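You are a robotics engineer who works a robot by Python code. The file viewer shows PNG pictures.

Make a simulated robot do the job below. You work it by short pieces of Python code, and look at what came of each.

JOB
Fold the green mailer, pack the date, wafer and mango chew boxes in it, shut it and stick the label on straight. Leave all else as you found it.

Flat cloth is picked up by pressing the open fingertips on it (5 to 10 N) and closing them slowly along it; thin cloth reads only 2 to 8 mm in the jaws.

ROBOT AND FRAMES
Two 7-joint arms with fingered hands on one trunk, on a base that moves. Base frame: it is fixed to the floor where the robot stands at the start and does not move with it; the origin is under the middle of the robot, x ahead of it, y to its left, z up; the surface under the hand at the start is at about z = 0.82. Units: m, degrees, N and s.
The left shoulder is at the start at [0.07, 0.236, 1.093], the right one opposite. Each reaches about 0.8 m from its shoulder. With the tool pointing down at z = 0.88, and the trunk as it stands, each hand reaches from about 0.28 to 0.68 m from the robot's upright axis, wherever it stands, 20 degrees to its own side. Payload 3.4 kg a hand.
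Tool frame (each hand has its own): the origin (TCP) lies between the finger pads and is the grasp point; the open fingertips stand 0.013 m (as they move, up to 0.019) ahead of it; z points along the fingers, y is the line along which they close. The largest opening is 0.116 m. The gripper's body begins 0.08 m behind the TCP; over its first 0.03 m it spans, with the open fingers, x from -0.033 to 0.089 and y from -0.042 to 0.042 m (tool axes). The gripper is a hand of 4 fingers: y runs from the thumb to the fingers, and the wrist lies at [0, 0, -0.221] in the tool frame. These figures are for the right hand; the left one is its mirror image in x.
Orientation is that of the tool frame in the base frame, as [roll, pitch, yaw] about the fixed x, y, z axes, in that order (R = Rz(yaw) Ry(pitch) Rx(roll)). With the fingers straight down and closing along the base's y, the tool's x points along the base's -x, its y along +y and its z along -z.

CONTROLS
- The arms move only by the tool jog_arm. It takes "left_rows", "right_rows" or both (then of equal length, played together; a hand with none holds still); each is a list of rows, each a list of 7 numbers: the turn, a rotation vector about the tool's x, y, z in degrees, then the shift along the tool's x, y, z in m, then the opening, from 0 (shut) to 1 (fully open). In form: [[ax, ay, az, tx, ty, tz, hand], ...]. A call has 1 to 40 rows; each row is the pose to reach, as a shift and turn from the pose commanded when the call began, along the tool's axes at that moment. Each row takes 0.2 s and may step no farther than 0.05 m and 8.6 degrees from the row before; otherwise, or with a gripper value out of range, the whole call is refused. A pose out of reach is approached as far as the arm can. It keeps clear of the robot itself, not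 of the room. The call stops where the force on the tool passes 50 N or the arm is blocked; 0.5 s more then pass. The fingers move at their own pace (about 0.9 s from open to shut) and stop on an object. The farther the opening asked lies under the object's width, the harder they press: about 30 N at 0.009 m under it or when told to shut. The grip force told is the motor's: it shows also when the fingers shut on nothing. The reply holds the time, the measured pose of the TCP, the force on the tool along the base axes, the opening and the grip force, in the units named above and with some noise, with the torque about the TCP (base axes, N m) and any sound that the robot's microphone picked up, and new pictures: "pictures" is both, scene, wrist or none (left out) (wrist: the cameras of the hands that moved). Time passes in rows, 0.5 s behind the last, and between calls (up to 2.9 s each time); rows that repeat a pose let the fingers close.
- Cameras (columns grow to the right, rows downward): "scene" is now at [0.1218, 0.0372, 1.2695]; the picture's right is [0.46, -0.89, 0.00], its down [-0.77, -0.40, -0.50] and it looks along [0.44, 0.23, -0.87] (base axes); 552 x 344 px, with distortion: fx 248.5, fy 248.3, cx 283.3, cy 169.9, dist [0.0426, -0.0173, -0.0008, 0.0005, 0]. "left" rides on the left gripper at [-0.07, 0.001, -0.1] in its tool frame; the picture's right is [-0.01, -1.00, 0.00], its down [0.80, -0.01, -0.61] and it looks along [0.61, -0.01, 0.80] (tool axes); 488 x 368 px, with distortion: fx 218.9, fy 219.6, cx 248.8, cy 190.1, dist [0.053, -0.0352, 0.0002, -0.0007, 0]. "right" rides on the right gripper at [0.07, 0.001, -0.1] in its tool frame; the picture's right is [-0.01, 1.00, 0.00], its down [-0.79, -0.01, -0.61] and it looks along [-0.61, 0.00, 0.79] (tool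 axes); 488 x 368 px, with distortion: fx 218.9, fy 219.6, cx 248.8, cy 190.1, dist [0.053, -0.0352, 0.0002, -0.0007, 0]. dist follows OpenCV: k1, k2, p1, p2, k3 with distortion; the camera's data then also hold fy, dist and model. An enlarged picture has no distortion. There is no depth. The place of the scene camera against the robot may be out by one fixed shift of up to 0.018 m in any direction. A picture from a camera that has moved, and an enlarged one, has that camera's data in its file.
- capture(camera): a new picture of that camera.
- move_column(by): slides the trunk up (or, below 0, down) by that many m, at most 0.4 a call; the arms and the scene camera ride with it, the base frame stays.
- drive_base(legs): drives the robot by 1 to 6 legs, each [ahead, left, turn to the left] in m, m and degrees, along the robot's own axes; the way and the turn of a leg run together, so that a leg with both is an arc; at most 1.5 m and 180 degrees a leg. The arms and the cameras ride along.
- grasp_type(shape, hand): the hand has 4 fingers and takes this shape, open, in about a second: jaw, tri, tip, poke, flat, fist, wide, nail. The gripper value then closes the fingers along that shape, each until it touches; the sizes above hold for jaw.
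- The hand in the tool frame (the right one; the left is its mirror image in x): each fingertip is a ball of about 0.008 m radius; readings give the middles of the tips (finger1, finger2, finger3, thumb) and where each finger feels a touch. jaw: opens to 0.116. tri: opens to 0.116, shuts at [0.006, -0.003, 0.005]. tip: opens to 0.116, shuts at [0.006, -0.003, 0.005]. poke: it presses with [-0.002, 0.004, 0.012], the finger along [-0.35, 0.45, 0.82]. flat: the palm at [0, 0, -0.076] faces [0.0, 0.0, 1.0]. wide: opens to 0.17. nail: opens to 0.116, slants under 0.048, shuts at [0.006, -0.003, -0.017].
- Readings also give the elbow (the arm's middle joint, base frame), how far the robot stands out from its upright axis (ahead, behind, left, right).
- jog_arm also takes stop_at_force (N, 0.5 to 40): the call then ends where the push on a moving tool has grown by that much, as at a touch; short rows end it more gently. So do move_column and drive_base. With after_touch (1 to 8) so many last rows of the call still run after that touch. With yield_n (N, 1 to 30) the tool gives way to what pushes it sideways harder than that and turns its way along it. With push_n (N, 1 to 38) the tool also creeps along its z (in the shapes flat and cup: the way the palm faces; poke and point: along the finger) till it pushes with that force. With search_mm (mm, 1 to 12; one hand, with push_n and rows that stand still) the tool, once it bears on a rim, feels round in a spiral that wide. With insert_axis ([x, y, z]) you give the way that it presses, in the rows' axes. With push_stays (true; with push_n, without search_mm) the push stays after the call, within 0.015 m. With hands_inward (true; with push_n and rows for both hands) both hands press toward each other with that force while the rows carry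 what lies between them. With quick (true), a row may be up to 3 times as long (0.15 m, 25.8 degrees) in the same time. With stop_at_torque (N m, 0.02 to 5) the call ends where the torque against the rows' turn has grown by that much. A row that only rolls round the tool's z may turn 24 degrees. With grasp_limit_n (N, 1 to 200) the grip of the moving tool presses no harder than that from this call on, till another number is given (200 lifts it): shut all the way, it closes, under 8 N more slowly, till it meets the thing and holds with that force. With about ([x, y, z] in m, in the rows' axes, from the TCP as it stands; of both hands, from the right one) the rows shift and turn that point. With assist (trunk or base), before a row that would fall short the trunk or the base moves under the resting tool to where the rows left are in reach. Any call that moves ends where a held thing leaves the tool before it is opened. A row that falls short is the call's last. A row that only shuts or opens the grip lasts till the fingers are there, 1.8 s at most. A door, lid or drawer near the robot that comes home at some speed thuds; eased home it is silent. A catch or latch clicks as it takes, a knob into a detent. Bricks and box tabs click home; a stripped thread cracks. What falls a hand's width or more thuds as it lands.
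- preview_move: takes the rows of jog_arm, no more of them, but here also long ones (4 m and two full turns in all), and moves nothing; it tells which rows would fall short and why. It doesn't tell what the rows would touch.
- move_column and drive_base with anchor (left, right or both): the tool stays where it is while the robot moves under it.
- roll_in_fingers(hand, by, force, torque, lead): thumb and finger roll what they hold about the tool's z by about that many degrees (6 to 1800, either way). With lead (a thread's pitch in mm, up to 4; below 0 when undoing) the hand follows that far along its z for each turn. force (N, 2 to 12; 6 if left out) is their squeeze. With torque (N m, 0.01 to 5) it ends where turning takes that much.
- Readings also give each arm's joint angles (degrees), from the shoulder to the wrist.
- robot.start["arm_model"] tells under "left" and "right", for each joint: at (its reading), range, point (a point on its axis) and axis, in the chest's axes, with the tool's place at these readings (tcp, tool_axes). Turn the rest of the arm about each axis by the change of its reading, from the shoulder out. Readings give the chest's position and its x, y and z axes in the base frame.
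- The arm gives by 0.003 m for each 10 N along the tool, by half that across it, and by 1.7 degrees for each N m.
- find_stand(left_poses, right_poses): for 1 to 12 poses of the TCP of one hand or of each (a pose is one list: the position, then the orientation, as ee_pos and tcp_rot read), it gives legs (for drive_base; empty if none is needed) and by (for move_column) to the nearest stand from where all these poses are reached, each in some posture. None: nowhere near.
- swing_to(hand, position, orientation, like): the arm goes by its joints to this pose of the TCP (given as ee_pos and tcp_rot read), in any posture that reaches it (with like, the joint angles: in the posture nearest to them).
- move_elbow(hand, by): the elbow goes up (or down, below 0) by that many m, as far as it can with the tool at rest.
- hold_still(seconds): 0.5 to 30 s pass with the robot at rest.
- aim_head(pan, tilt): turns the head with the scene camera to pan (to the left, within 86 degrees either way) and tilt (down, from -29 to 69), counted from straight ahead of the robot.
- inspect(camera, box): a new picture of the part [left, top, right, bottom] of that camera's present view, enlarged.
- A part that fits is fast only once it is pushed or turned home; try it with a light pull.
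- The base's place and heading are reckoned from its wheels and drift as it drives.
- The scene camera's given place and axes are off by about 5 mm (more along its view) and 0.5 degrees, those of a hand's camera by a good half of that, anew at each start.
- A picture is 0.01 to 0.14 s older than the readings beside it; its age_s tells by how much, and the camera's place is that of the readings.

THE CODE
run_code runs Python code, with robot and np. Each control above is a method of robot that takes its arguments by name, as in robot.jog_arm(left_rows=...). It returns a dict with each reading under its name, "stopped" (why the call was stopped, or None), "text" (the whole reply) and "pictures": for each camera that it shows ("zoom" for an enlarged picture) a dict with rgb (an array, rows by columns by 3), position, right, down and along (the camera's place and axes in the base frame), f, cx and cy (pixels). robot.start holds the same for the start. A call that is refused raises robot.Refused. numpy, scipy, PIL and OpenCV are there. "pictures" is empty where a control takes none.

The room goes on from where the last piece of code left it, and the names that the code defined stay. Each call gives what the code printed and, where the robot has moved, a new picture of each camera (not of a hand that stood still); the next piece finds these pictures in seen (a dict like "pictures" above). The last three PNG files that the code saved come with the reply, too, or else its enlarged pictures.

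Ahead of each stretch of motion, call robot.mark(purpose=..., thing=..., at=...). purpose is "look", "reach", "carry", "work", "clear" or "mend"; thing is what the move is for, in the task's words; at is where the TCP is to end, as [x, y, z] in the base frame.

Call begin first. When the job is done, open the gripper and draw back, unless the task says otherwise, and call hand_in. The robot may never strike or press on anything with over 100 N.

Request:
begin()

```text
The code runs in /workdir/runs/start0.
clock: 0.0
left_ee_pos: [0.3311, 0.3363, 0.9609]
left_tcp_rot: [-179.9, -0.1, -180.0]
left_ft_force: [0.1, 0.2, -0.6]
left_moment: [0.05, 0.0, 0.01]
left_opening: 0.1159
left_grip_force: 0.1
left_shape: jaw
left_fingertips: [[-0.0185, 0.0661, 0.0057], [0.0189, 0.0661, 0.0053], [0.019, -0.0652, 0.0056], [-0.0192, -0.0665, 0.0051]]
left_joint angles: [18.1, 79.2, 5.0, 131.1, 97.7, -114.3, 134.1]
left_elbow: [0.1135, 0.5043, 1.0551]
right_ee_pos: [0.411, -0.0155, 0.9778]
right_tcp_rot: [-180.0, -0.1, -180.0]
right_ft_force: [1.5, 0.8, -0.2]
right_moment: [0.02, 0.04, 0.02]
right_opening: 0.1159
right_grip_force: 0.1
right_shape: jaw
right_fingertips: [[0.0191, 0.0662, 0.0057], [-0.0186, 0.0658, 0.0047], [-0.0189, -0.0651, 0.0052], [0.0188, -0.066, 0.0053]]
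right_joint angles: [83.0, 15.6, -63.8, 99.4, -93.1, 115.0, 171.6]
right_elbow: [0.3403, -0.2833, 1.0747]
trunk travel left (down, up): [-0.6, 0.34]
robot x, y, heading: [0.0008, 0.0001, 0.2]
stands out: [0.451, 0.263, 0.578, 0.349]
chest position: [0.0025, 0.0023, 1.0938]
chest axes: [[1.0, 0.0, -0.0023], [0.0, 1.0, -0.0013], [0.0023, 0.0013, 1.0]]
head pan, tilt: [27.4, 59.9]
at 0 s; pictures: scene, right, left
```

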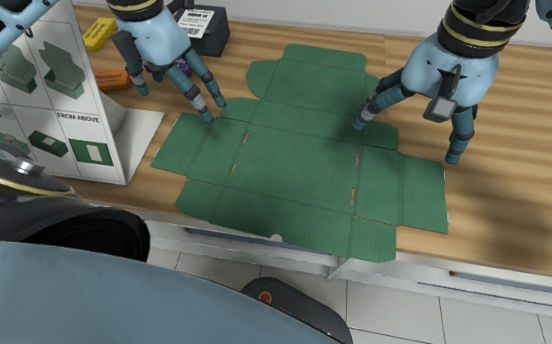

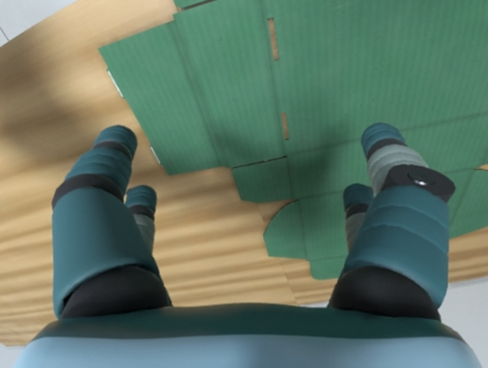

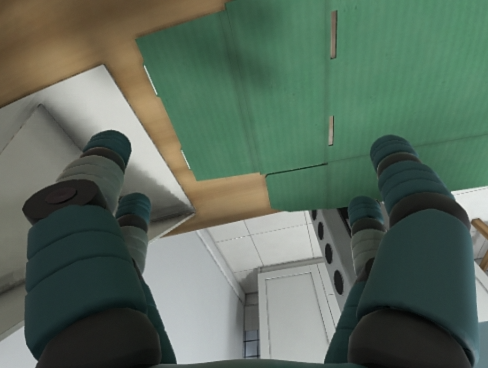

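```python
print(robot.start.keys())
for k,v in robot.start.items():
    if k!='pictures': print(k, v)
print(robot.start['pictures']['scene'].keys())
import os
print(os.getcwd(), os.listdir('.'))
r=robot.inspect(camera='scene', box=[0,0,184,200])
print(r['text'])
r=robot.inspect(camera='scene', box=[70,0,250,120])
r=robot.inspect(camera='scene', box=[140,30,460,270])
```

```text
dict_keys(['stopped', 'text', 'clock', 'left_ee_pos', 'left_tcp_rot', 'left_ft_force', 'left_moment', 'left_opening', 'left_grip_force', 'left_shape', 'left_fingertips', 'left_joint angles', 'left_elbow', 'right_ee_pos', 'right_tcp_rot', 'right_ft_force', 'right_moment', 'right_opening', 'right_grip_force', 'right_shape', 'right_fingertips', 'right_joint angles', 'right_elbow', 'trunk travel left (down, up)', 'robot x, y, heading', 'stands out', 'chest position', 'chest axes', 'head pan, tilt', 'pictures', 'arm_model'])
stopped None
text clock: 0.0
left_ee_pos: [0.3311, 0.3363, 0.9609]
left_tcp_rot: [-179.9, -0.1, -180.0]
left_ft_force: [0.1, 0.2, -0.6]
left_moment: [0.05, 0.0, 0.01]
left_opening: 0.1159
left_grip_force: 0.1
left_shape: jaw
left_fingertips: [[-0.0185, 0.0661, 0.0057], [0.0189, 0.0661, 0.0053], [0.019, -0.0652, 0.0056], [-0.0192, -0.0665, 0.0051]]
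left_joint angles: [18.1, 79.2, 5.0, 131.1, 97.7, -114.3, 134.1]
left_elbow: [0.1135, 0.5043, 1.0551]
right_ee_pos: [0.411, -0.0155, 0.9778]
right_tcp_rot: [-180.0, -0.1, -180.0]
right_ft_force: [1.5, 0.8, -0.2]
right_moment: [0.02, 0.04, 0.02]
right_opening: 0.1159
right_grip_force: 0.1
right_shape: jaw
right_fingertips: [[0.0191, 0.0662, 0.0057], [-0.0186, 0.0658, 0.0047], [-0.0189, -0.0651, 0.0052], [0.0188, -0.066, 0.0053]]
right_joint angles: [83.0, 15.6, -63.8, 99.4, -93.1, 115.0, 171.6]
right_elbow: [0.3403, -0.2833, 1.0747]
trunk travel left (down, up): [-0.6, 0.34]
robot x, y, heading: [0.0008, 0.0001, 0.2]
stands out: [0.451, 0.263, 0.578, 0.349]
chest position: [0.0025, 0.0023, 1.0938]
chest axes: [[1.0, 0.0, -0.0023], [0.0, 1.0, -0.0013], [0.0023, 0.0013, 1.0]]
head pan, tilt: [27.4, 59.9]
clock 0.0
left_ee_pos [0.3311, 0.3363, 0.9609]
left_tcp_rot [-179.9, -0.1, -180.0]
left_ft_force [0.1, 0.2, -0.6]
left_moment [0.05, 0.0, 0.01]
left_opening 0.1159
left_grip_force 0.1
left_shape jaw
left_fingertips [[-0.0185, 0.0661, 0.0057], [0.0189, 0.0661, 0.0053], [0.019, -0.0652, 0.0056], [-0.0192, -0.0665, 0.0051]]
left_joint angles [18.1, 79.2, 5.0, 131.1, 97.7, -114.3, 134.1]
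left_elbow [0.1135, 0.5043, 1.0551]
right_ee_pos [0.411, -0.0155, 0.9778]
right_tcp_rot [-180.0, -0.1, -180.0]
right_ft_force [1.5, 0.8, -0.2]
right_moment [0.02, 0.04, 0.02]
right_opening 0.1159
right_grip_force 0.1
right_shape jaw
right_fingertips [[0.0191, 0.0662, 0.0057], [-0.0186, 0.0658, 0.0047], [-0.0189, -0.0651, 0.0052], [0.0188, -0.066, 0.0053]]
right_joint angles [83.0, 15.6, -63.8, 99.4, -93.1, 115.0, 171.6]
right_elbow [0.3403, -0.2833, 1.0747]
trunk travel left (down, up) [-0.6, 0.34]
robot x, y, heading [0.0008, 0.0001, 0.2]
stands out [0.451, 0.263, 0.578, 0.349]
chest position [0.0025, 0.0023, 1.0938]
chest axes [[1.0, 0.0, -0.0023], [0.0, 1.0, -0.0013], [0.0023, 0.0013, 1.0]]
head pan, tilt [27.4, 59.9]
arm_model {'left': {'at': [18.13, 79.2, 5.03, 131.13, 97.72, -114.31, 134.05], 'range': [[-66.0, 170.0], [-23.0, 147.0], [-147.0, 147.0], [2.0, 144.0], [-164.0, 164.0], [-115.0, 115.0], [-172.0, 172.0]], 'point': [[0.0675, 0.1678, 0.0005], [0.0675, 0.2347, 0.0005], [0.0723, 0.3153, -0.014], [0.1099, 0.5039, -0.0365], [0.192, 0.4638, 0.0072], [0.3269, 0.3329, 0.0924], [0.3271, 0.333, 0.0374]], 'axis': [[0.0, -1.0, -0.0013], [0.9497, -0.0004, 0.3133], [-0.0587, -0.9825, 0.1767], [0.3898, -0.1855, -0.902], [-0.6537, 0.6342, -0.413], [-0.6952, -0.7188, -0.0036], [-0.0035, -0.0016, 1.0]], 'slides': [False, False, False, False, False, False, False], 'tcp': [0.3277, 0.3333, -0.129], 'tool_axes': [[-1.0, -0.0002, -0.0035], [-0.0002, 1.0, 0.0016], [0.0035, 0.0016, -1.0]]}, 'right': {'at': [83.02, 15.61, -63.78, 99.44, -93.14, 114.99, 171.56], 'range': [[-66.0, 170.0], [-23.0, 147.0], [-147.0, 147.0], [2.0, 144.0], [-164.0, 164.0], [-115.0, 115.0], [-172.0, 172.0]], 'point': [[0.0675, -0.1706, 0.0], [0.0675, -0.2375, -0.0001], [0.1459, -0.2595, -0.0095], [0.3374,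 -0.2863, -0.0198], [0.3786, -0.2028, 0.0201], [0.4057, -0.0179, 0.1077], [0.4059, -0.0178, 0.0527]], 'axis': [[0.0, -1.0, -0.0013], [-0.1192, 0.0012, -0.9929], [0.9562, -0.2689, -0.1152], [-0.0111, -0.4267, 0.9043], [0.1316, 0.8959, 0.4244], [-0.9892, 0.1468, -0.0033], [0.0036, 0.0015, -1.0]], 'slides': [False, False, False, False, False, False, False], 'tcp': [0.4065, -0.0176, -0.1137], 'tool_axes': [[-1.0, 0.0001, -0.0036], [0.0001, 1.0, 0.0015], [0.0036, 0.0015, -1.0]]}}
dict_keys(['position', 'right', 'down', 'along', 'f', 'cx', 'cy', 'fy', 'dist', 'model', 'age_s', 'rgb'])
/workdir/runs/start0 ['now.json', '.link', '.new', '.mark', '.shown', 'printed.txt', 'pics']
1.76 times; it has an f, cx and cy of its own
at 0 s; pictures: 002_zoom.png, 003_zoom.png, 004_zoom.png
```

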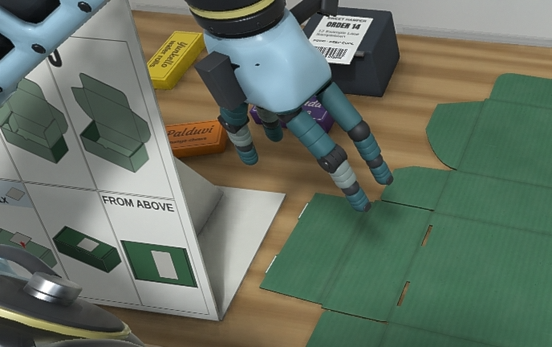

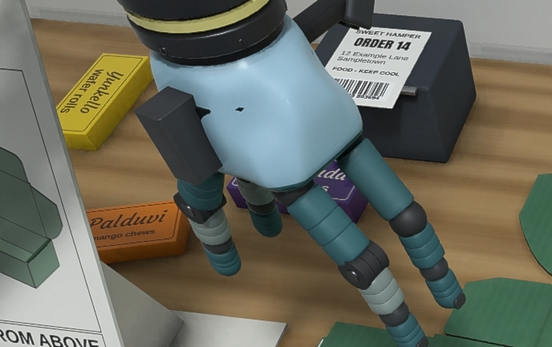

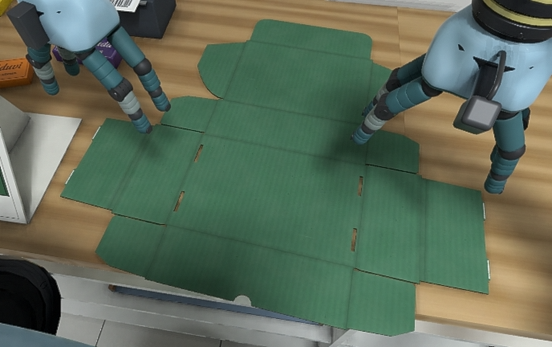

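```python
import cv2
from PIL import Image
from scipy.spatial.transform import Rotation as Rot
np.set_printoptions(precision=4, suppress=True, linewidth=160)
def camK(p):
    K=np.array([[p['f'],0,p['cx']],[0,p.get('fy',p['f']),p['cy']],[0,0,1]],float)
    d=np.array(p.get('dist',[0,0,0,0,0]) if p.get('dist') is not None else [0]*5,float)
    return K,d
def camR(p):
    return np.array([p['right'],p['down'],p['along']],float).T
def ray(p,u,v):
    K,d=camK(p)
    n=cv2.undistortPointsIter(np.array([[[u,v]]],float),K,d,None,None,(3,50,1e-9))[0,0]
    w=camR(p)@np.array([n[0],n[1],1]); return np.array(p['position'],float), w/np.linalg.norm(w)
def onz(p,u,v,z):
    o,w=ray(p,u,v); return o+w*(z-o[2])/w[2]
def proj(p,X):
    K,d=camK(p); X=np.atleast_2d(np.array(X,float))
    Xc=(X-np.array(p['position']))@camR(p)
    uv,_=cv2.projectPoints(Xc,np.zeros(3),np.zeros(3),K,d); return uv[:,0,:]
def tri(obs):
    A=np.zeros((3,3));b=np.zeros(3)
    for p,u,v in obs:
        o,w=ray(p,u,v); M=np.eye(3)-np.outer(w,w);A+=M;b+=M@o
    X=np.linalg.solve(A,b)
    res=[np.linalg.norm(np.cross(X-ray(p,u,v)[0],ray(p,u,v)[1])) for p,u,v in obs]
    return X,np.array(res)
def ortho(p,z,xr,yr,res=0.001):
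    # top view: rows: x decreasing, columns: y decreasing
    xs=np.arange(xr[1],xr[0],-res); ys=np.arange(yr[1],yr[0],-res)
    X,Y=np.meshgrid(xs,ys,indexing='ij')
    P=np.stack([X.ravel(),Y.ravel(),np.full(X.size,z)],1)
    uv=proj(p,P).astype(np.float32).reshape(len(xs),len(ys),2)
    return cv2.remap(np.ascontiguousarray(p['rgb']),uv[...,0],uv[...,1],cv2.INTER_CUBIC)
def save(name,img,s=1):
    img=np.asarray(img).astype(np.uint8)
    if s!=1: img=cv2.resize(img,None,fx=s,fy=s,interpolation=cv2.INTER_CUBIC)
    Image.fromarray(img).save(name)
S0=robot.start['pictures']
print({k:v for k,v in S0['scene'].items() if k!='rgb'})
save('o.png',ortho(S0['scene'],0.82,(0.1,0.9),(-0.3,0.8),0.001))
```

```text
{'position': array([0.1218, 0.0372, 1.2695]), 'right': array([ 0.46  , -0.8879,  0.0001]), 'down': array([-0.7694, -0.3987, -0.4991]), 'along': array([ 0.4432,  0.2296, -0.8665]), 'f': 248.5, 'cx': 283.3, 'cy': 169.9, 'fy': 248.3, 'dist': array([ 0.0426, -0.0173, -0.0008,  0.0005,  0.    ]), 'model': 'radial', 'age_s': 0.014}
at 0 s; pictures: o.png
```

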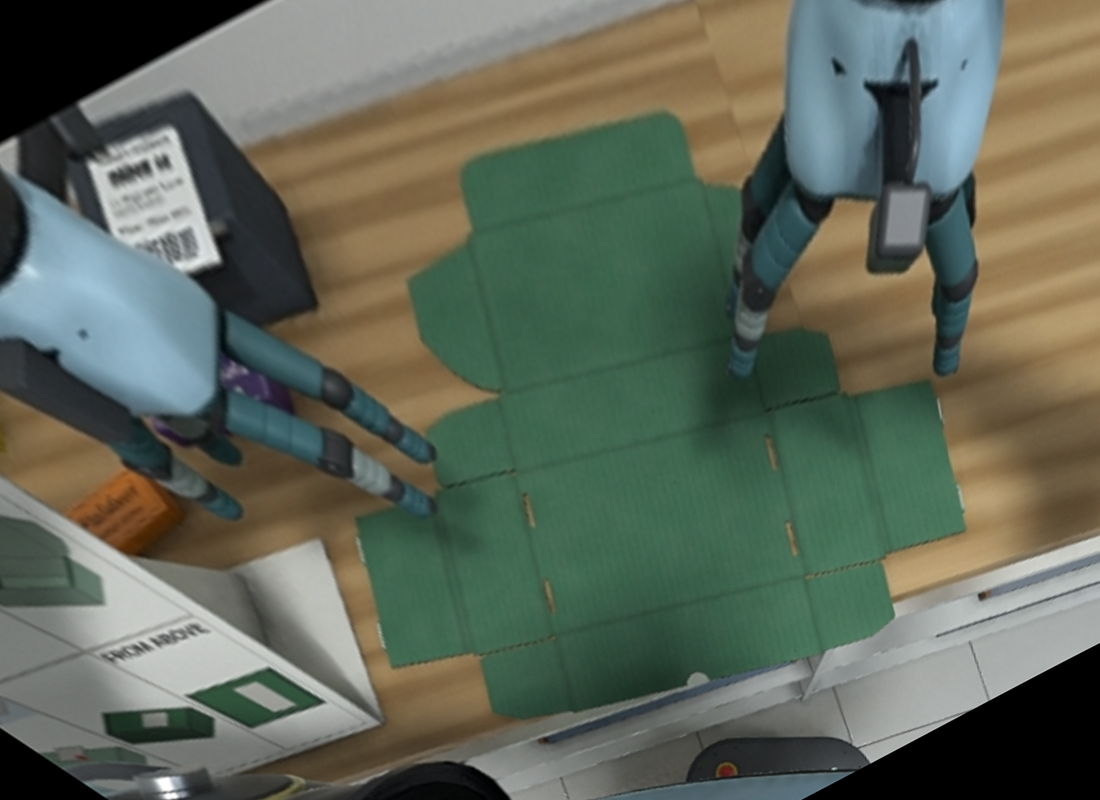

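```python
robot.mark(purpose='look', thing='instruction card and sweet boxes', at=[0.3311,0.3363,0.9609])
r=robot.aim_head(pan=62, tilt=42)
S1=r['pictures']['scene']
print({k:v for k,v in S1.items() if k!='rgb'})
```

```text
{'position': array([0.0998, 0.0896, 1.2974]), 'right': array([ 0.8827, -0.47  , -0.0014]), 'down': array([-0.3162, -0.5916, -0.7416]), 'along': array([ 0.3477,  0.655 , -0.6708]), 'f': 248.5, 'cx': 283.3, 'cy': 169.9, 'fy': 248.3, 'dist': array([ 0.0426, -0.0173, -0.0008,  0.0005,  0.    ]), 'model': 'radial', 'age_s': 0.046}
at 1 s; pictures: scene
```

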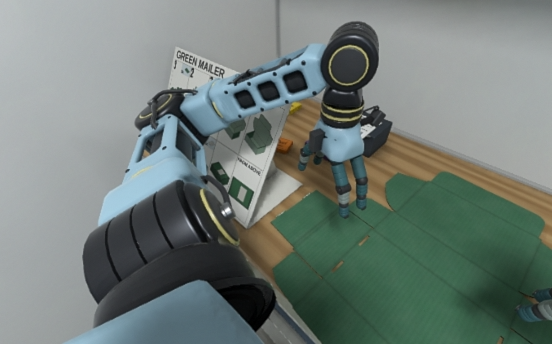

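```python
r=robot.inspect(camera='scene', box=[160,40,310,140])
r=robot.inspect(camera='scene', box=[190,110,320,230])
r=robot.inspect(camera='scene', box=[260,80,400,180])
```

```text
at 1 s; pictures: 007_zoom.png, 008_zoom.png, 009_zoom.png
```

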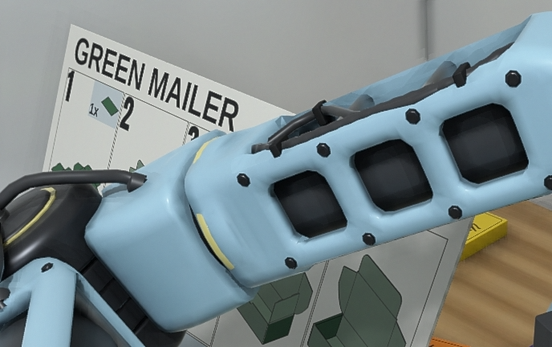

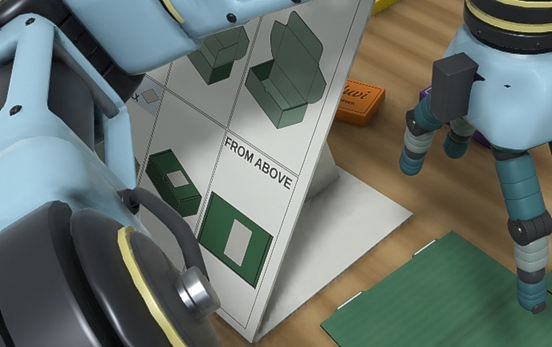

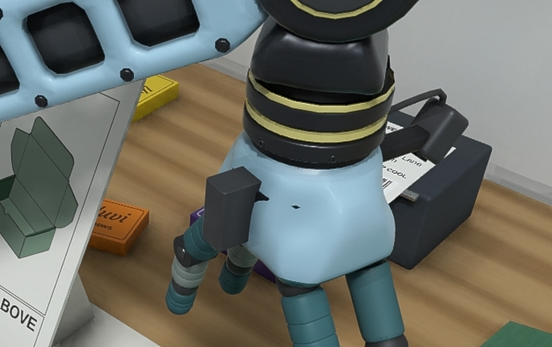

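```python
def zoom(cam,box):
    r=robot.inspect(camera=cam, box=[int(b) for b in box]); return r['pictures']['zoom']
ZR1=zoom('right',[80,0,320,200]); ZL1=zoom('left',[110,0,370,220]); ZL2=zoom('left',[240,120,488,260])
print({k:v for k,v in ZR1.items() if k!='rgb'}, ZR1['rgb'].shape)
```

```text
{'position': array([ 0.3406, -0.0155,  1.0772]), 'right': array([ 0.0088,  1.    , -0.0042]), 'down': array([ 0.7962, -0.0045,  0.605 ]), 'along': array([ 0.605 , -0.0086, -0.7962]), 'f': 412.6, 'cx': 334.5, 'cy': 353.8, 'age_s': 0.044} (372, 488, 3)
at 1 s; pictures: 010_zoom.png, 011_zoom.png, 012_zoom.png
```

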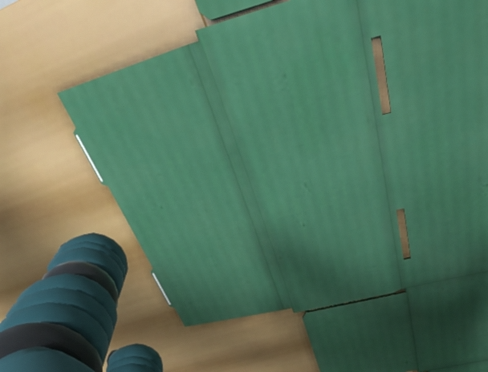

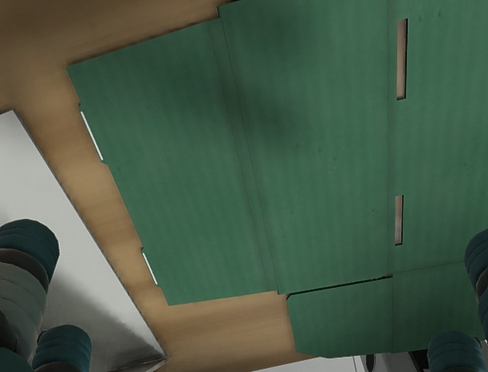

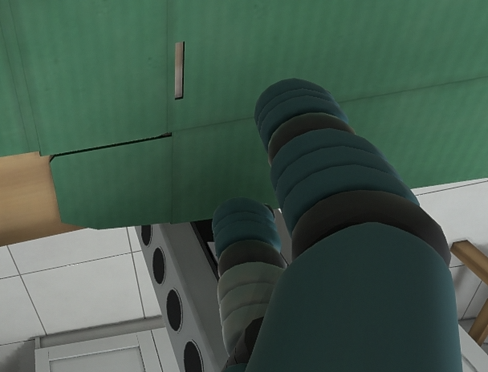

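```python
print(os.listdir('pics'))
im=Image.open('pics/004_zoom.png'); print(im.info, im.size)
```

```text
['011_zoom.png', '001_scene.png', '001_right.png', '007_zoom.json', '012_zoom.json', '004_zoom.png', '008_zoom.png', '000_scene.png', '003_zoom.json', '000_left.json', '006_scene.png', '001_right.json', '000_left.png', '006_left.json', '002_zoom.json', '000_scene.json', '012_zoom.png', '011_zoom.json', '007_zoom.png', '005_scene.png', '010_zoom.json', '008_zoom.json', '009_zoom.png', '006_left.png', '005_scene.json', '000_right.png', '001_left.png', '006_scene.json', '001_left.json', '006_right.json', '004_zoom.json', '010_zoom.png', '006_right.png', '003_zoom.png', '009_zoom.json', '002_zoom.png', '001_scene.json', '000_right.json']
{} (552, 347)
at 1 s; pictures: none, as the robot has not moved
```

```python
import json
def load(n):
    d=json.load(open(f'pics/{n}.json')); d['rgb']=np.array(Image.open(f'pics/{n}.png').convert('RGB')); return d
print(json.load(open('pics/004_zoom.json')))
Z4=load('004_zoom')
pts={'R inner front':[(Z4,488,293),(ZR1,58,93)],
'R inner back':[(Z4,483,191),(ZR1,187,325)],
'R slot f a':[(Z4,353,253),(ZR1,377,37)],
'R slot f b':[(Z4,355,228),(ZR1,386,113)],
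'R slot b a':[(Z4,360,195),(ZR1,401,209)],
'R slot b b':[(Z4,361,177),(ZR1,406,259)],
'R base back':[(Z4,366,164),(ZR1,407,290)],
'R earb root':[(Z4,418,173),(ZR1,304,312)],
'L inner back':[(Z4,107,118),(ZL1,67,66)],
'L inner front':[(Z4,61,196),(ZL1,169,305)],
'L slot b a':[(Z4,201,145),(ZL1,402,19)],
'L slot b b':[(Z4,196,163),(ZL1,401,99)],
'L slot f a':[(Z4,182,191),(ZL1,399,195)],
'L slot f b':[(Z4,176,212),(ZL1,398,245)],
'L base front':[(Z4,165,225),(ZL1,392,276)],
'L earf root':[(Z4,113,215),(ZL1,287,296)],
}
for k,o in pts.items():
    X,res=tri(o); print(k,X,res)
```

```text
{'position': [0.1218, 0.0372, 1.2695], 'right': [0.46, -0.8879, 0.0001], 'down': [-0.7694, -0.3987, -0.4991], 'along': [0.4432, 0.2296, -0.8665], 'f': 362.2, 'cx': 252.6, 'cy': 201.4, 'age_s': 0.014}
R inner front [ 0.3609 -0.1573  0.8343] [0.0019 0.0019]
R inner back [ 0.4863 -0.1157  0.8569] [0.0037 0.0037]
R slot f a [0.3393 0.0033 0.8276] [0.0006 0.0006]
R slot f b [0.3712 0.0112 0.8325] [0.0015 0.0015]
R slot b a [0.4187 0.0224 0.8387] [0.0017 0.0017]
R slot b b [0.4543 0.0304 0.8295] [0.0024 0.0024]
R base back [0.472  0.0315 0.8387] [0.0025 0.0025]
R earb root [ 0.4716 -0.0349  0.8634] [0.0012 0.0012]
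L inner back [0.3854 0.4425 0.8165] [0.0033 0.0033]
L inner front [0.2325 0.4051 0.8202] [0.0007 0.0007]
L slot b a [0.405  0.2696 0.8271] [0.0046 0.0046]
L slot b b [0.3723 0.2602 0.8242] [0.0031 0.0031]
L slot f a [0.32   0.25   0.8263] [0.0038 0.0038]
L slot f b [0.2864 0.2407 0.8246] [0.0019 0.0019]
L base front [0.2625 0.2409 0.8269] [0.003 0.003]
L earf root [0.2425 0.3151 0.8237] [0.0027 0.0027]
at 1 s; pictures: none, as the robot has not moved
```

```python
AM=robot.start['arm_model']
def rotm(ax,deg): return Rot.from_rotvec(np.array(ax,float)/np.linalg.norm(ax)*np.radians(deg)).as_matrix()
def fk(hand,q):
    m=AM[hand]; R=np.eye(3); t=np.zeros(3); P=[];A=[]
    for i in range(7):
        p=np.array(m['point'][i]); a=np.array(m['axis'][i])
        P.append(R@p+t); A.append(R@a/np.linalg.norm(a))
        Ri=rotm(a,q[i]-m['at'][i]); ti=p-Ri@p
        t=R@ti+t; R=R@Ri
    T=np.array(m['tool_axes']).T
    U,_,Vt=np.linalg.svd(T); T=U@Vt
    return R@np.array(m['tcp'])+t, R@T, np.array(P), np.array(A)
def chest(r): return np.array(r['chest position']), np.array(r['chest axes']).T
c,C=chest(robot.start)
for h in ['left','right']:
    p,R,P,A=fk(h,robot.start[h+'_joint angles']); print(h,c+C@p, robot.start[h+'_ee_pos']); print(P@C.T+c)
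# zero pose
for h in ['left','right']:
    p,R,P,A=fk(h,[0]*7); print(h,p,R,P,A,sep='\n')
# card
Z8=load('008_zoom'); Z2=load('002_zoom'); Z7=load('007_zoom')
print('card BR',tri([(Z8,254,343),(Z2,220,320)]), onz(Z8,254,343,0.82), onz(Z2,220,320,0.82))
print('card mid line right',tri([(Z8,301,174),(Z2,178,195)]))
print('card inner line',tri([(Z8,226,128),(Z2,98,190)]))
print('foot corner', onz(Z8,413,214,0.822), onz(Z2,285,193,0.822), onz(ZL1,13,110,0.822), onz(ZL1,168,360,0.822))
print(ray(Z7,72,24))
```

```text
left [0.3299 0.3355 0.9634] [0.3311, 0.3363, 0.9609]
[[0.07   0.1701 1.0939]
 [0.07   0.237  1.0938]
 [0.0748 0.3176 1.0792]
 [0.1123 0.5061 1.0564]
 [0.1946 0.4661 1.0998]
 [0.3298 0.3354 1.1848]
 [0.3298 0.3354 1.1298]]
right [ 0.4086 -0.0155  0.979 ] [0.411, -0.0155, 0.9778]
[[ 0.07   -0.1683  1.0939]
 [ 0.07   -0.2352  1.0939]
 [ 0.1484 -0.2572  1.0843]
 [ 0.3399 -0.284   1.0735]
 [ 0.3812 -0.2004  1.1131]
 [ 0.4087 -0.0154  1.2004]
 [ 0.4087 -0.0154  1.1454]]
left
[ 0.0692  0.2357 -0.7979]
[[-0.0002  1.      0.0021]
 [ 1.      0.0002  0.0013]
 [ 0.0013  0.0021 -1.    ]]
[[ 0.0675  0.1678  0.0005]
 [ 0.0675  0.2347  0.0005]
 [ 0.0676  0.2348 -0.0815]
 [ 0.0968  0.2351 -0.273 ]
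 [ 0.0683  0.2352 -0.3702]
 [ 0.0687  0.2354 -0.5765]
 [ 0.0688  0.2355 -0.6315]]
[[ 0.     -1.     -0.0013]
 [ 1.      0.      0.0022]
 [-0.0022 -0.0013  1.    ]
 [-0.     -1.     -0.0013]
 [-0.0021 -0.0014  1.    ]
 [ 0.0001 -1.     -0.0013]
 [-0.0021 -0.0013  1.    ]]
right
[ 0.0692 -0.2365 -0.7985]
[[ 0.0002  1.      0.0023]
 [ 1.     -0.0002  0.0012]
 [ 0.0012  0.0023 -1.    ]]
[[ 0.0675 -0.1706  0.    ]
 [ 0.0675 -0.2375 -0.0001]
 [ 0.0677 -0.2373 -0.0821]
 [ 0.0968 -0.2371 -0.2735]
 [ 0.0683 -0.237  -0.3707]
 [ 0.0688 -0.2368 -0.5771]
 [ 0.0689 -0.2367 -0.6321]]
[[ 0.     -1.     -0.0013]
 [-1.     -0.0001 -0.0023]
 [ 0.0023  0.0013 -1.    ]
 [-0.     -1.     -0.0013]
 [ 0.0022  0.0012 -1.    ]
 [-0.0001 -1.     -0.0012]
 [ 0.0023  0.0012 -1.    ]]
card BR (array([0.1787, 0.4114, 0.8281]), array([0.0023, 0.0023])) [0.1822 0.4181 0.82  ] [0.1776 0.4169 0.82  ]
card mid line right (array([0.2497, 0.4626, 0.9342]), array([0.0004, 0.0004]))
card inner line (array([0.2171, 0.5366, 0.9375]), array([0.0016, 0.0016]))
foot corner [0.365  0.4791 0.822 ] [0.3612 0.4783 0.822 ] [0.3669 0.4735 0.822 ] [0.176  0.4126 0.822 ]
(array([0.0998, 0.0896, 1.2974]), array([ 0.106 ,  0.9604, -0.2578]))
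at 1 s; pictures: none, as the robot has not moved
```

```python
a=zoom('right',[70,105,170,225]); b=zoom('left',[120,20,220,120]); c_=zoom('scene',[255,180,375,290])
```

```text
at 1 s; pictures: 013_zoom.png, 014_zoom.png, 015_zoom.png
```

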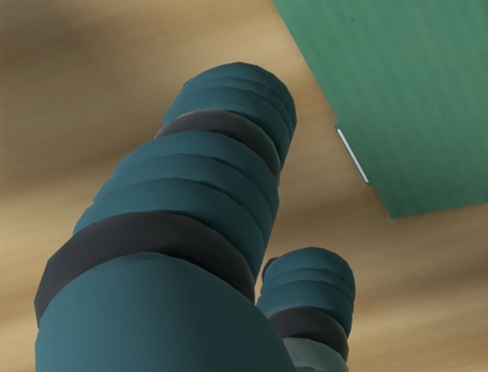

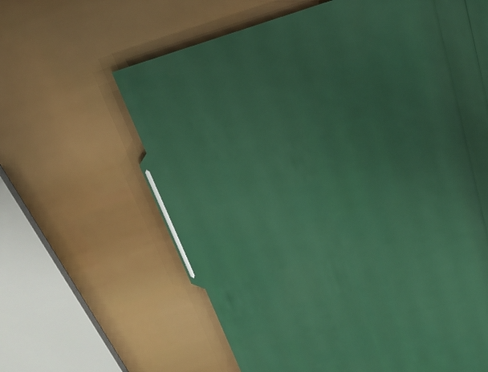

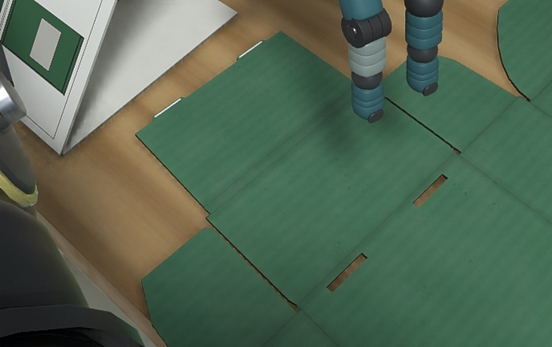

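```python
from scipy.optimize import least_squares
def rpy2R(rpy): return Rot.from_euler('xyz',rpy,degrees=True).as_matrix()
def R2rpy(R): return Rot.from_matrix(R).as_euler('xyz',degrees=True)
def Rz(d): return rotm([0,0,1],d)
def ik(hand,p,R,q0,c,C,wq=0.002,elbow=None):
    lim=np.array(AM[hand]['range']); q0=np.clip(np.array(q0,float),lim[:,0]+.1,lim[:,1]-.1)
    pl=C.T@(np.array(p)-c); Rl=C.T@R
    def f(q):
        pp,RR,P,A=fk(hand,q)
        e=[(pp-pl)*10, Rot.from_matrix(RR@Rl.T).as_rotvec()*2, wq*np.radians(q-q0)*5]
        if elbow is not None: e.append([(P[3][2]+c[2]-elbow)*0.5])
        return np.concatenate(e)
    s=least_squares(f,q0,bounds=(lim[:,0],lim[:,1]),x_scale=50)
    pp,RR,P,A=fk(hand,s.x)
    return s.x,np.linalg.norm(pp-pl),np.degrees(np.linalg.norm(Rot.from_matrix(RR@Rl.T).as_rotvec())),P@C.T+c
for uv in [(130,208),(175,222),(420,256),(540,272)]: print(onz(S0['scene'],*uv,0.82))
img=ortho(S0['scene'],0.822,(0.1,0.42),(-0.3,0.55),0.0006); save('o.png',img)
# card corners
nrm=np.array([-0.711,-0.339,0.616]); BR=np.array([0.178,0.415,0.825]); TL=np.array([0.186,0.872,1.087]); eh=np.array([-0.43,0.903,0]); 
Wd=(TL-BR)@eh; eu=TL-BR-Wd*eh; print(Wd,np.linalg.norm(eu), BR+eu, BR+Wd*eh)
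def segdist(p0,p1,q0,q1):
    s=np.linspace(0,1,60)[:,None]; P=p0+(p1-p0)*s; d=q1-q0; t=np.clip((P-q0)@d/(d@d),0,1)[:,None]; return np.linalg.norm(P-q0-t*d,axis=1).min()
for dz in [0.1,0.15,0.2,0.25]:
  for ph in [(0.331,0.336,0.961),(0.40,0.16,0.88)]:
    for el in [None,0.9]:
        th=17.5; b=Rz(th)@np.array([-0.04,0,0]); c1=b+np.array([0,0,1.0938+dz]); C1=Rz(th)
        q,e1,e2,P=ik('left',ph,rpy2R([180,0,180]),robot.start['left_joint angles'],c1,C1,elbow=el)
        cam=c1+C1@np.array([0.11,0.075,0.2])
        vis=[]
        for j in np.linspace(0.85,0.1,4):
            row=''
            for i in np.linspace(0.95,0.05,8):
                X=BR+i*Wd*eh+j*eu
                d=min(segdist(cam,X,P[0],P[1])-0.06,segdist(cam,X,P[1],P[3])-0.05,segdist(cam,X,P[3],P[5])-0.04,segdist(cam,X,P[5],np.array(ph))-0.05)
                row+='.' if d>0 else '#'
            vis.append(row)
        print(dz,ph,el,q.round(),P[3].round(2),round(e1,3),vis)
```

```text
[0.1439 0.3758 0.82  ]
[0.1607 0.2829 0.82  ]
[ 0.3079 -0.131   0.82  ]
[ 0.3733 -0.3098  0.82  ]
0.409231 0.3318715668334824 [0.362  0.5025 1.087 ] [0.002  0.7845 0.825 ]
0.1 (0.331, 0.336, 0.961) None [  48.   42.  -39.  107.   64. -115.  118.] [0.07 0.45 1.07] 0.0 ['......##', '....####', '..####..', '#####...']
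0.1 (0.331, 0.336, 0.961) 0.9 [  47.   42.  -39.  107.   64. -115.  118.] [0.07 0.45 1.06] 0.0 ['......##', '....####', '..####..', '#####...']
0.1 (0.4, 0.16, 0.88) None [  50.   12.  -56.   87.   48. -107.  129.] [0.16 0.33 1.03] 0.0 ['........', '........', '.......#', '.....###']
0.1 (0.4, 0.16, 0.88) 0.9 [  39.    2.  -40.   87.   28. -115.  117.] [0.14 0.28 1.  ] 0.0 ['........', '........', '........', '........']
0.15 (0.331, 0.336, 0.961) None [  41.   41.  -39.  106.   58. -110.  115.] [0.06 0.44 1.09] 0.0 ['.......#', '....####', '..####..', '#####...']
0.15 (0.331, 0.336, 0.961) 0.9 [  35.   35.  -31.  106.   51. -115.  111.] [0.06 0.42 1.07] 0.0 ['.......#', '.....###', '....###.', '..####..']
0.15 (0.4, 0.16, 0.88) None [  46.   11.  -57.   82.   44. -100.  126.] [0.14 0.32 1.07] 0.0 ['........', '........', '.......#', '....####']
0.15 (0.4, 0.16, 0.88) 0.9 [  27.  -11.  -26.   83.    3. -111.  101.] [0.11 0.22 1.02] 0.0 ['........', '........', '........', '........']
0.2 (0.331, 0.336, 0.961) None [  36.   41.  -41.  103.   54. -103.  113.] [0.05 0.43 1.13] 0.0 ['.......#', '....####', '..####..', '####....']
0.2 (0.331, 0.336, 0.961) 0.9 [  24.   24.  -21.  103.   34. -115.  100.] [0.05 0.37 1.07] 0.0 ['........', '.......#', '.....###', '....###.']
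0.2 (0.4, 0.16, 0.88) None [ 43.  10. -59.  76.  40. -94. 124.] [0.14 0.31 1.1 ] 0.0 ['........', '........', '.......#', '....####']
0.2 (0.4, 0.16, 0.88) 0.9 [  24.  -10.  -26.   76.    2. -103.  101.] [0.1  0.21 1.06] 0.0 ['........', '........', '........', '........']
0.25 (0.331, 0.336, 0.961) None [ 32.  39. -43.  98.  49. -97. 111.] [0.04 0.42 1.17] 0.0 ['.......#', '.....###', '..####..', '#####...']
0.25 (0.331, 0.336, 0.961) 0.9 [  15.    1.   -3.   98.    2. -113.   76.] [0.05 0.27 1.09] 0.0 ['........', '........', '.......#', '.......#']
0.25 (0.4, 0.16, 0.88) None [ 40.   7. -60.  68.  37. -86. 121.] [0.13 0.3  1.14] 0.0 ['........', '........', '.......#', '....####']
0.25 (0.4, 0.16, 0.88) 0.9 [ 24. -10. -26.  68.   2. -94. 100.] [0.1  0.21 1.11] 0.0 ['........', '........', '........', '........']
at 1 s; pictures: o.png
```

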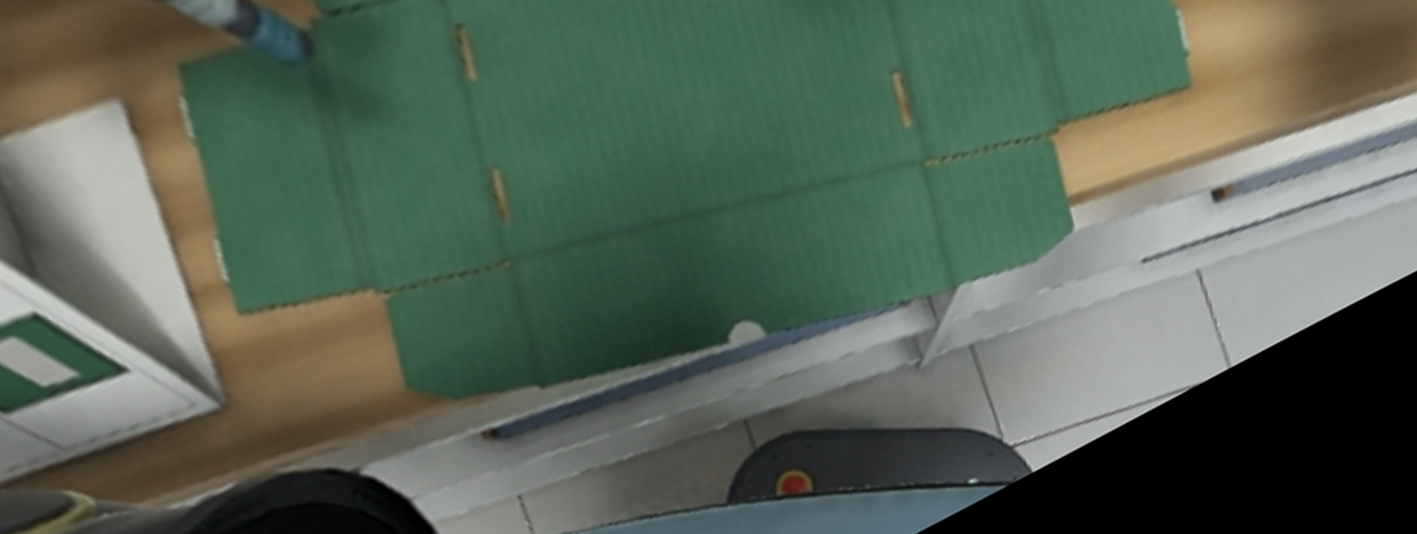

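```python
ST=dict(robot.start)
def upd(r,show=True):
    global ST
    ST.update({k:v for k,v in r.items() if k not in('pictures',)})
    if show: brief(r)
    return r
def brief(r):
    s=f"t={r.get('clock')} stopped={r.get('stopped')}"
    for h in ['left','right']:
        if h+'_ee_pos' in r:
            s+=f"\n {h}: p={r[h+'_ee_pos']} rpy={r[h+'_tcp_rot']} F={r[h+'_ft_force']} M={r.get(h+'_moment')} open={r[h+'_opening']} grip={r[h+'_grip_force']} q={r.get(h+'_joint angles')} elb={r.get(h+'_elbow')}"
    known=set(robot.start.keys())
    for k,v in r.items():
        if k not in known: s+=f"\n {k}: {v}"
    print(s)
robot.mark(purpose='reach', thing='green mailer blank', at=[0.3311,0.3363,0.9609])
r=upd(robot.move_column(by=0.17, anchor='both'))
r=upd(robot.drive_base(legs=[[-0.04,-0.005,16.5]], anchor='both'))
print(r['text'])
```

```text
t=4.5 stopped=None
 left: p=[0.3317, 0.3363, 0.9615] rpy=[-179.9, -0.1, -180.0] F=[0.9, -0.6, -1.0] M=[0.02, 0.0, 0.0] open=0.1159 grip=0.2 q=[-15.3, 63.9, 7.6, 131.9, 65.2, -100.0, 124.5] elb=[0.0646, 0.481, 1.1417]
 right: p=[0.4114, -0.0152, 0.9775] rpy=[-180.0, -0.1, -180.0] F=[0.1, -0.2, -1.1] M=[0.02, 0.01, 0.05] open=0.1159 grip=0.1 q=[67.5, 20.3, -77.5, 101.7, -109.9, 98.2, 167.6] elb=[0.3191, -0.3046, 1.1666]
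t=7.5 stopped=None
 left: p=[0.3343, 0.3308, 0.9611] rpy=[-179.9, -0.3, 179.5] F=[-0.4, -0.4, 0.4] M=[0.0, 0.0, 0.01] open=0.1159 grip=0.0 q=[34.3, 38.8, -33.9, 107.2, 53.0, -111.3, 113.7] elb=[0.0575, 0.4258, 1.0914]
 right: p=[0.41, -0.0201, 0.9772] rpy=[179.7, -0.2, 179.6] F=[-0.3, 0.5, 0.0] M=[0.0, 0.01, -0.02] open=0.1159 grip=0.1 q=[64.1, 41.4, -72.0, 110.6, -107.8, 96.5, 171.6] elb=[0.3345, -0.3147, 1.1716]
clock: 7.5
left_ee_pos: [0.3343, 0.3308, 0.9611]
left_tcp_rot: [-179.9, -0.3, 179.5]
left_ft_force: [-0.4, -0.4, 0.4]
left_moment: [0.0, 0.0, 0.01]
left_opening: 0.1159
left_grip_force: 0.0
left_shape: jaw
left_fingertips: [[-0.0185, 0.0661, 0.0057], [0.0189, 0.0661, 0.0053], [0.019, -0.0652, 0.0056], [-0.0192, -0.0665, 0.0051]]
left_joint angles: [34.3, 38.8, -33.9, 107.2, 53.0, -111.3, 113.7]
left_elbow: [0.0575, 0.4258, 1.0914]
right_ee_pos: [0.41, -0.0201, 0.9772]
right_tcp_rot: [179.7, -0.2, 179.6]
right_ft_force: [-0.3, 0.5, 0.0]
right_moment: [0.0, 0.01, -0.02]
right_opening: 0.1159
right_grip_force: 0.1
right_shape: jaw
right_fingertips: [[0.0191, 0.0662, 0.0057], [-0.0186, 0.0658, 0.0047], [-0.0189, -0.0651, 0.0052], [0.0188, -0.066, 0.0053]]
right_joint angles: [64.1, 41.4, -72.0, 110.6, -107.8, 96.5, 171.6]
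right_elbow: [0.3345, -0.3147, 1.1716]
trunk travel left (down, up): [-0.769, 0.171]
robot x, y, heading: [-0.0384, -0.0132, 15.8]
stands out: [0.549, 0.263, 0.472, 0.465]
chest position: [-0.0358, -0.0098, 1.2623]
chest axes: [[0.9611, 0.2763, -0.003], [-0.2763, 0.9611, 0.0], [0.0029, 0.0008, 1.0]]
head pan, tilt: [62.0, 42.0]
at 7 s; pictures: scene, right, left
```

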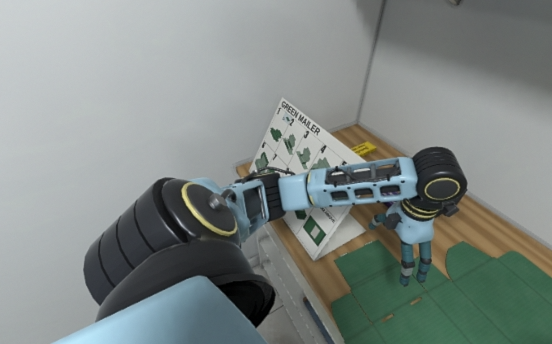

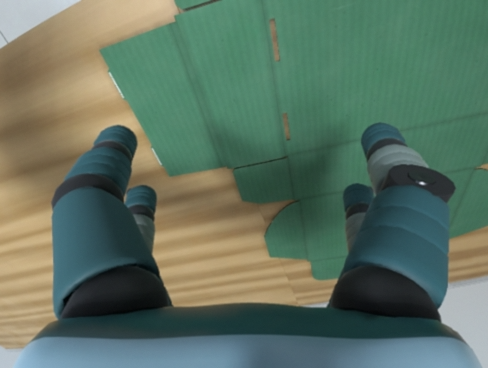

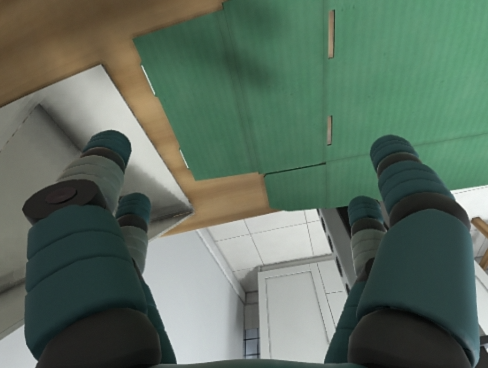

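```python
def mosaic(cam,box,n=(2,2)):
    l,t,r_,b=box; out=[]
    for j in range(n[1]):
        for i in range(n[0]):
            out.append(zoom(cam,[l+(r_-l)*i/n[0],t+(b-t)*j/n[1],l+(r_-l)*(i+1)/n[0],t+(b-t)*(j+1)/n[1]]))
    return out
def rect(ps,O,ex,ey,W,H,res):
    # O top-left, ex to the right, ey down; best picture per pixel
    xs=np.arange(0,W,res); ys=np.arange(0,H,res); X,Y=np.meshgrid(xs,ys)
    P=np.array(O)+X.reshape(-1,1)*np.array(ex)+Y.reshape(-1,1)*np.array(ey)
    out=np.zeros(X.shape+(3,),np.uint8); best=np.full(X.shape,-1.0)
    for p in ps:
        if p.get('dist') is None:
            Xc=(P-np.array(p['position']))@camR(p); uv=np.stack([p['f']*Xc[:,0]/Xc[:,2]+p['cx'],p.get('fy',p['f'])*Xc[:,1]/Xc[:,2]+p['cy']],1)
        else: uv=proj(p,P)
        uv=uv.astype(np.float32).reshape(X.shape+(2,)); h,w=p['rgb'].shape[:2]
        m=np.minimum(np.minimum(uv[...,0],w-1-uv[...,0]),np.minimum(uv[...,1],h-1-uv[...,1]))
        im=cv2.remap(np.ascontiguousarray(p['rgb']),uv[...,0],uv[...,1],cv2.INTER_CUBIC)
        k=(m>best)&(m>=0); out[k]=im[k]; best[k]=m[k]
    return out
S2=seen['scene']
ps=[zoom('scene',b) for b in ([250,90,342,148],[245,130,337,188],[290,120,382,178],[280,200,372,265])]
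print(onz(S2,313,260,0.825), proj(S2,[BR,TL,BR+eu,BR+Wd*eh]))
eun=eu/np.linalg.norm(eu)
save('card.png',rect(ps,TL+0.02*eh+0.02*eun,-eh,-eun,0.46,0.38,0.0004))
```

```text
[0.1829 0.4192 0.825 ] [[311.7222 261.7858]
 [280.1651  97.0558]
 [383.4181 158.3606]
 [236.9606 178.8152]]
at 7 s; pictures: card.png
```

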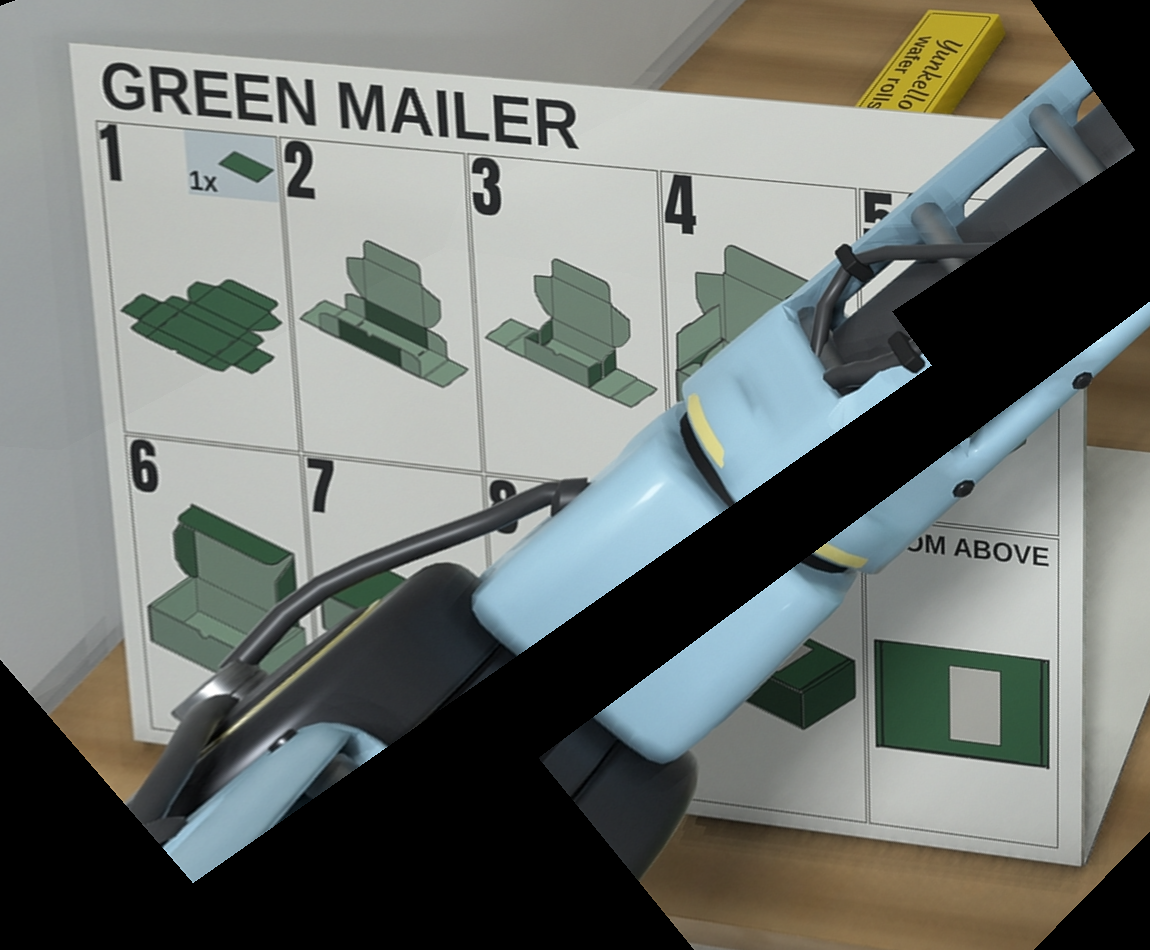

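```python
from scipy.spatial.transform import Slerp
OM=0.116
CMD={}
def meas(h): return np.array(ST[h+'_ee_pos']), rpy2R(ST[h+'_tcp_rot'])
def sync(h,o=None):
    p,R=meas(h); CMD[h]=(p,R,(CMD[h][2] if h in CMD else 1.0) if o is None else o)
sync('left');sync('right')
def ang(Ra,Rb): return np.degrees(np.linalg.norm(Rot.from_matrix(Ra.T@Rb).as_rotvec()))
def path(h,wps,step=0.035,rstep=7.8,n=None,smooth=2,start=None,ease=True):
    """wps: (p,R,o), None keeps the last. Corners are rounded; returns a list of poses."""
    W=[start or CMD[h]]
    for w in wps:
        W.append(tuple(W[-1][i] if (i>=len(w) or w[i] is None) else (np.array(w[i],float) if i<2 else w[i]) for i in range(3)))
    L=[max(np.linalg.norm(b[0]-a[0])/step,ang(a[1],b[1])/rstep,abs(b[2]-a[2])/0.3,1e-3) for a,b in zip(W,W[1:])]
    s=np.r_[0,np.cumsum(L)]; T=s[-1]
    e=min(1.0,T/2) if ease else 0
    N=int(np.ceil(T+e-1e-6)) if n is None else n; N=max(N,1)
    t=np.arange(1,N+1)/N
    if e>0:
        a=e/(T+e); v=1/(1-a)
        t=np.where(t<a,v*t*t/(2*a),np.where(t>1-a,1-v*(1-t)**2/(2*a),v*(t-a/2)))
    t=np.clip(t*T,0,T)
    sl=Slerp(s,Rot.from_matrix([w[1] for w in W])); P=np.array([w[0] for w in W]); O=[w[2] for w in W]
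    return [(np.array([np.interp(x,s,P[:,i]) for i in range(3)]),sl(x).as_matrix(),float(np.interp(x,s,O))) for x in t]
def rows(h,poses):
    p0,R0,_=CMD[h]; out=[]; prev=np.zeros(3)
    for p,R,o in poses:
        rv=Rot.from_matrix(R0.T@R).as_rotvec(); a=np.linalg.norm(rv)
        if a>1e-6:
            alt=rv-rv/a*2*np.pi
            if np.linalg.norm(alt-prev)<np.linalg.norm(rv-prev): rv=alt
        prev=rv
        out.append([float(x) for x in np.r_[np.degrees(rv),R0.T@(p-p0),np.clip(o,0,1)]])
    return out
def pad(a,n): return a+[a[-1]]*(n-len(a))
LOG=[]
def run(left=None,right=None,show=True,**kw):
    P={h:x for h,x in (('left',left),('right',right)) if x}
    n=max(len(x) for x in P.values()); P={h:pad(x,n) for h,x in P.items()}
    nch=int(np.ceil(n/40)); sz=int(np.ceil(n/nch))
    for i in range(0,n,sz):
        r=robot.jog_arm(**{h+'_rows':rows(h,x[i:i+sz]) for h,x in P.items()},**kw); upd(r,False); LOG.append(r)
        for h,x in P.items():
            last=x[i:i+sz][-1]
            if r['stopped'] or 'push_n' in kw or 'yield_n' in kw or 'assist' in kw:
                p,R=meas(h); F=np.array(r[h+'_ft_force']); Fz=R[:,2]*(F@R[:,2])
                if np.linalg.norm(F)>2.5: p=p-0.0003*Fz-0.00015*(F-Fz)
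                CMD[h]=(p,R,last[2])
            else: CMD[h]=last
        if r['stopped']: break
    if show:
        brief(r)
        for h in P: print('  err',h,((meas(h)[0]-CMD[h][0])*1000).round(1),round(ang(meas(h)[1],CMD[h][1]),1))
    return r
def prev(left=None,right=None):
    P={h:x for h,x in (('left',left),('right',right)) if x}
    n=max(len(x) for x in P.values()); P={h:pad(x,n) for h,x in P.items()}
    if n>40:
        idx=np.linspace(0,n-1,40).round().astype(int); P={h:[x[i] for i in idx] for h,x in P.items()}
    r=robot.preview_move(**{h+'_rows':rows(h,x) for h,x in P.items()}); print(n,'rows:',r['text']); return r
# box frame
BOX={'o':np.array([0.376,0.139,0.8215]),'yaw':13.7}
def B(u,v,w): return BOX['o']+Rz(BOX['yaw'])@np.array([u,v,w],float)
def Bi(p): return Rz(BOX['yaw']).T@(np.array(p)-BOX['o'])
def ori(h,cam,fwd=0,left=0,yaw=None):
    """tool down, its camera towards heading cam (box frame); then tips leaned ahead (fwd) and to the left (left)"""
    x=Rz(cam)@np.array([1.,0,0])*(1 if h=='right' else -1); z=np.array([0,0,-1.]); R=np.array([x,np.cross(z,x),z]).T
    R=rotm([1,0,0],left)@rotm([0,1,0],-fwd)@R
    return Rz(BOX['yaw'] if yaw is None else yaw)@R
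def bortho(ps,w=0,ur=(-0.22,0.45),vr=(-0.4,0.4),res=0.001):
    Rb=Rz(BOX['yaw']); return rect(ps,B(ur[1],vr[1],w),-Rb[:,1],-Rb[:,0],vr[1]-vr[0],ur[1]-ur[0],res)
print(ori('right',180,fwd=30,yaw=0), ori('right',180,left=30,yaw=0))
save('a.png',bortho([seen['left']],ur=(-0.2,0.15),vr=(0,0.35),res=0.0005))
save('b.png',bortho([seen['right']],ur=(-0.2,0.45),vr=(-0.35,0.2),res=0.001))
save('c.png',bortho([S2],ur=(-0.2,0.45),vr=(-0.1,0.45),res=0.001))
```

```text
[[-0.866  0.     0.5  ]
 [ 0.     1.     0.   ]
 [-0.5    0.    -0.866]] [[-1.     0.     0.   ]
 [ 0.     0.866  0.5  ]
 [ 0.     0.5   -0.866]]
at 7 s; pictures: a.png, b.png, c.png
```

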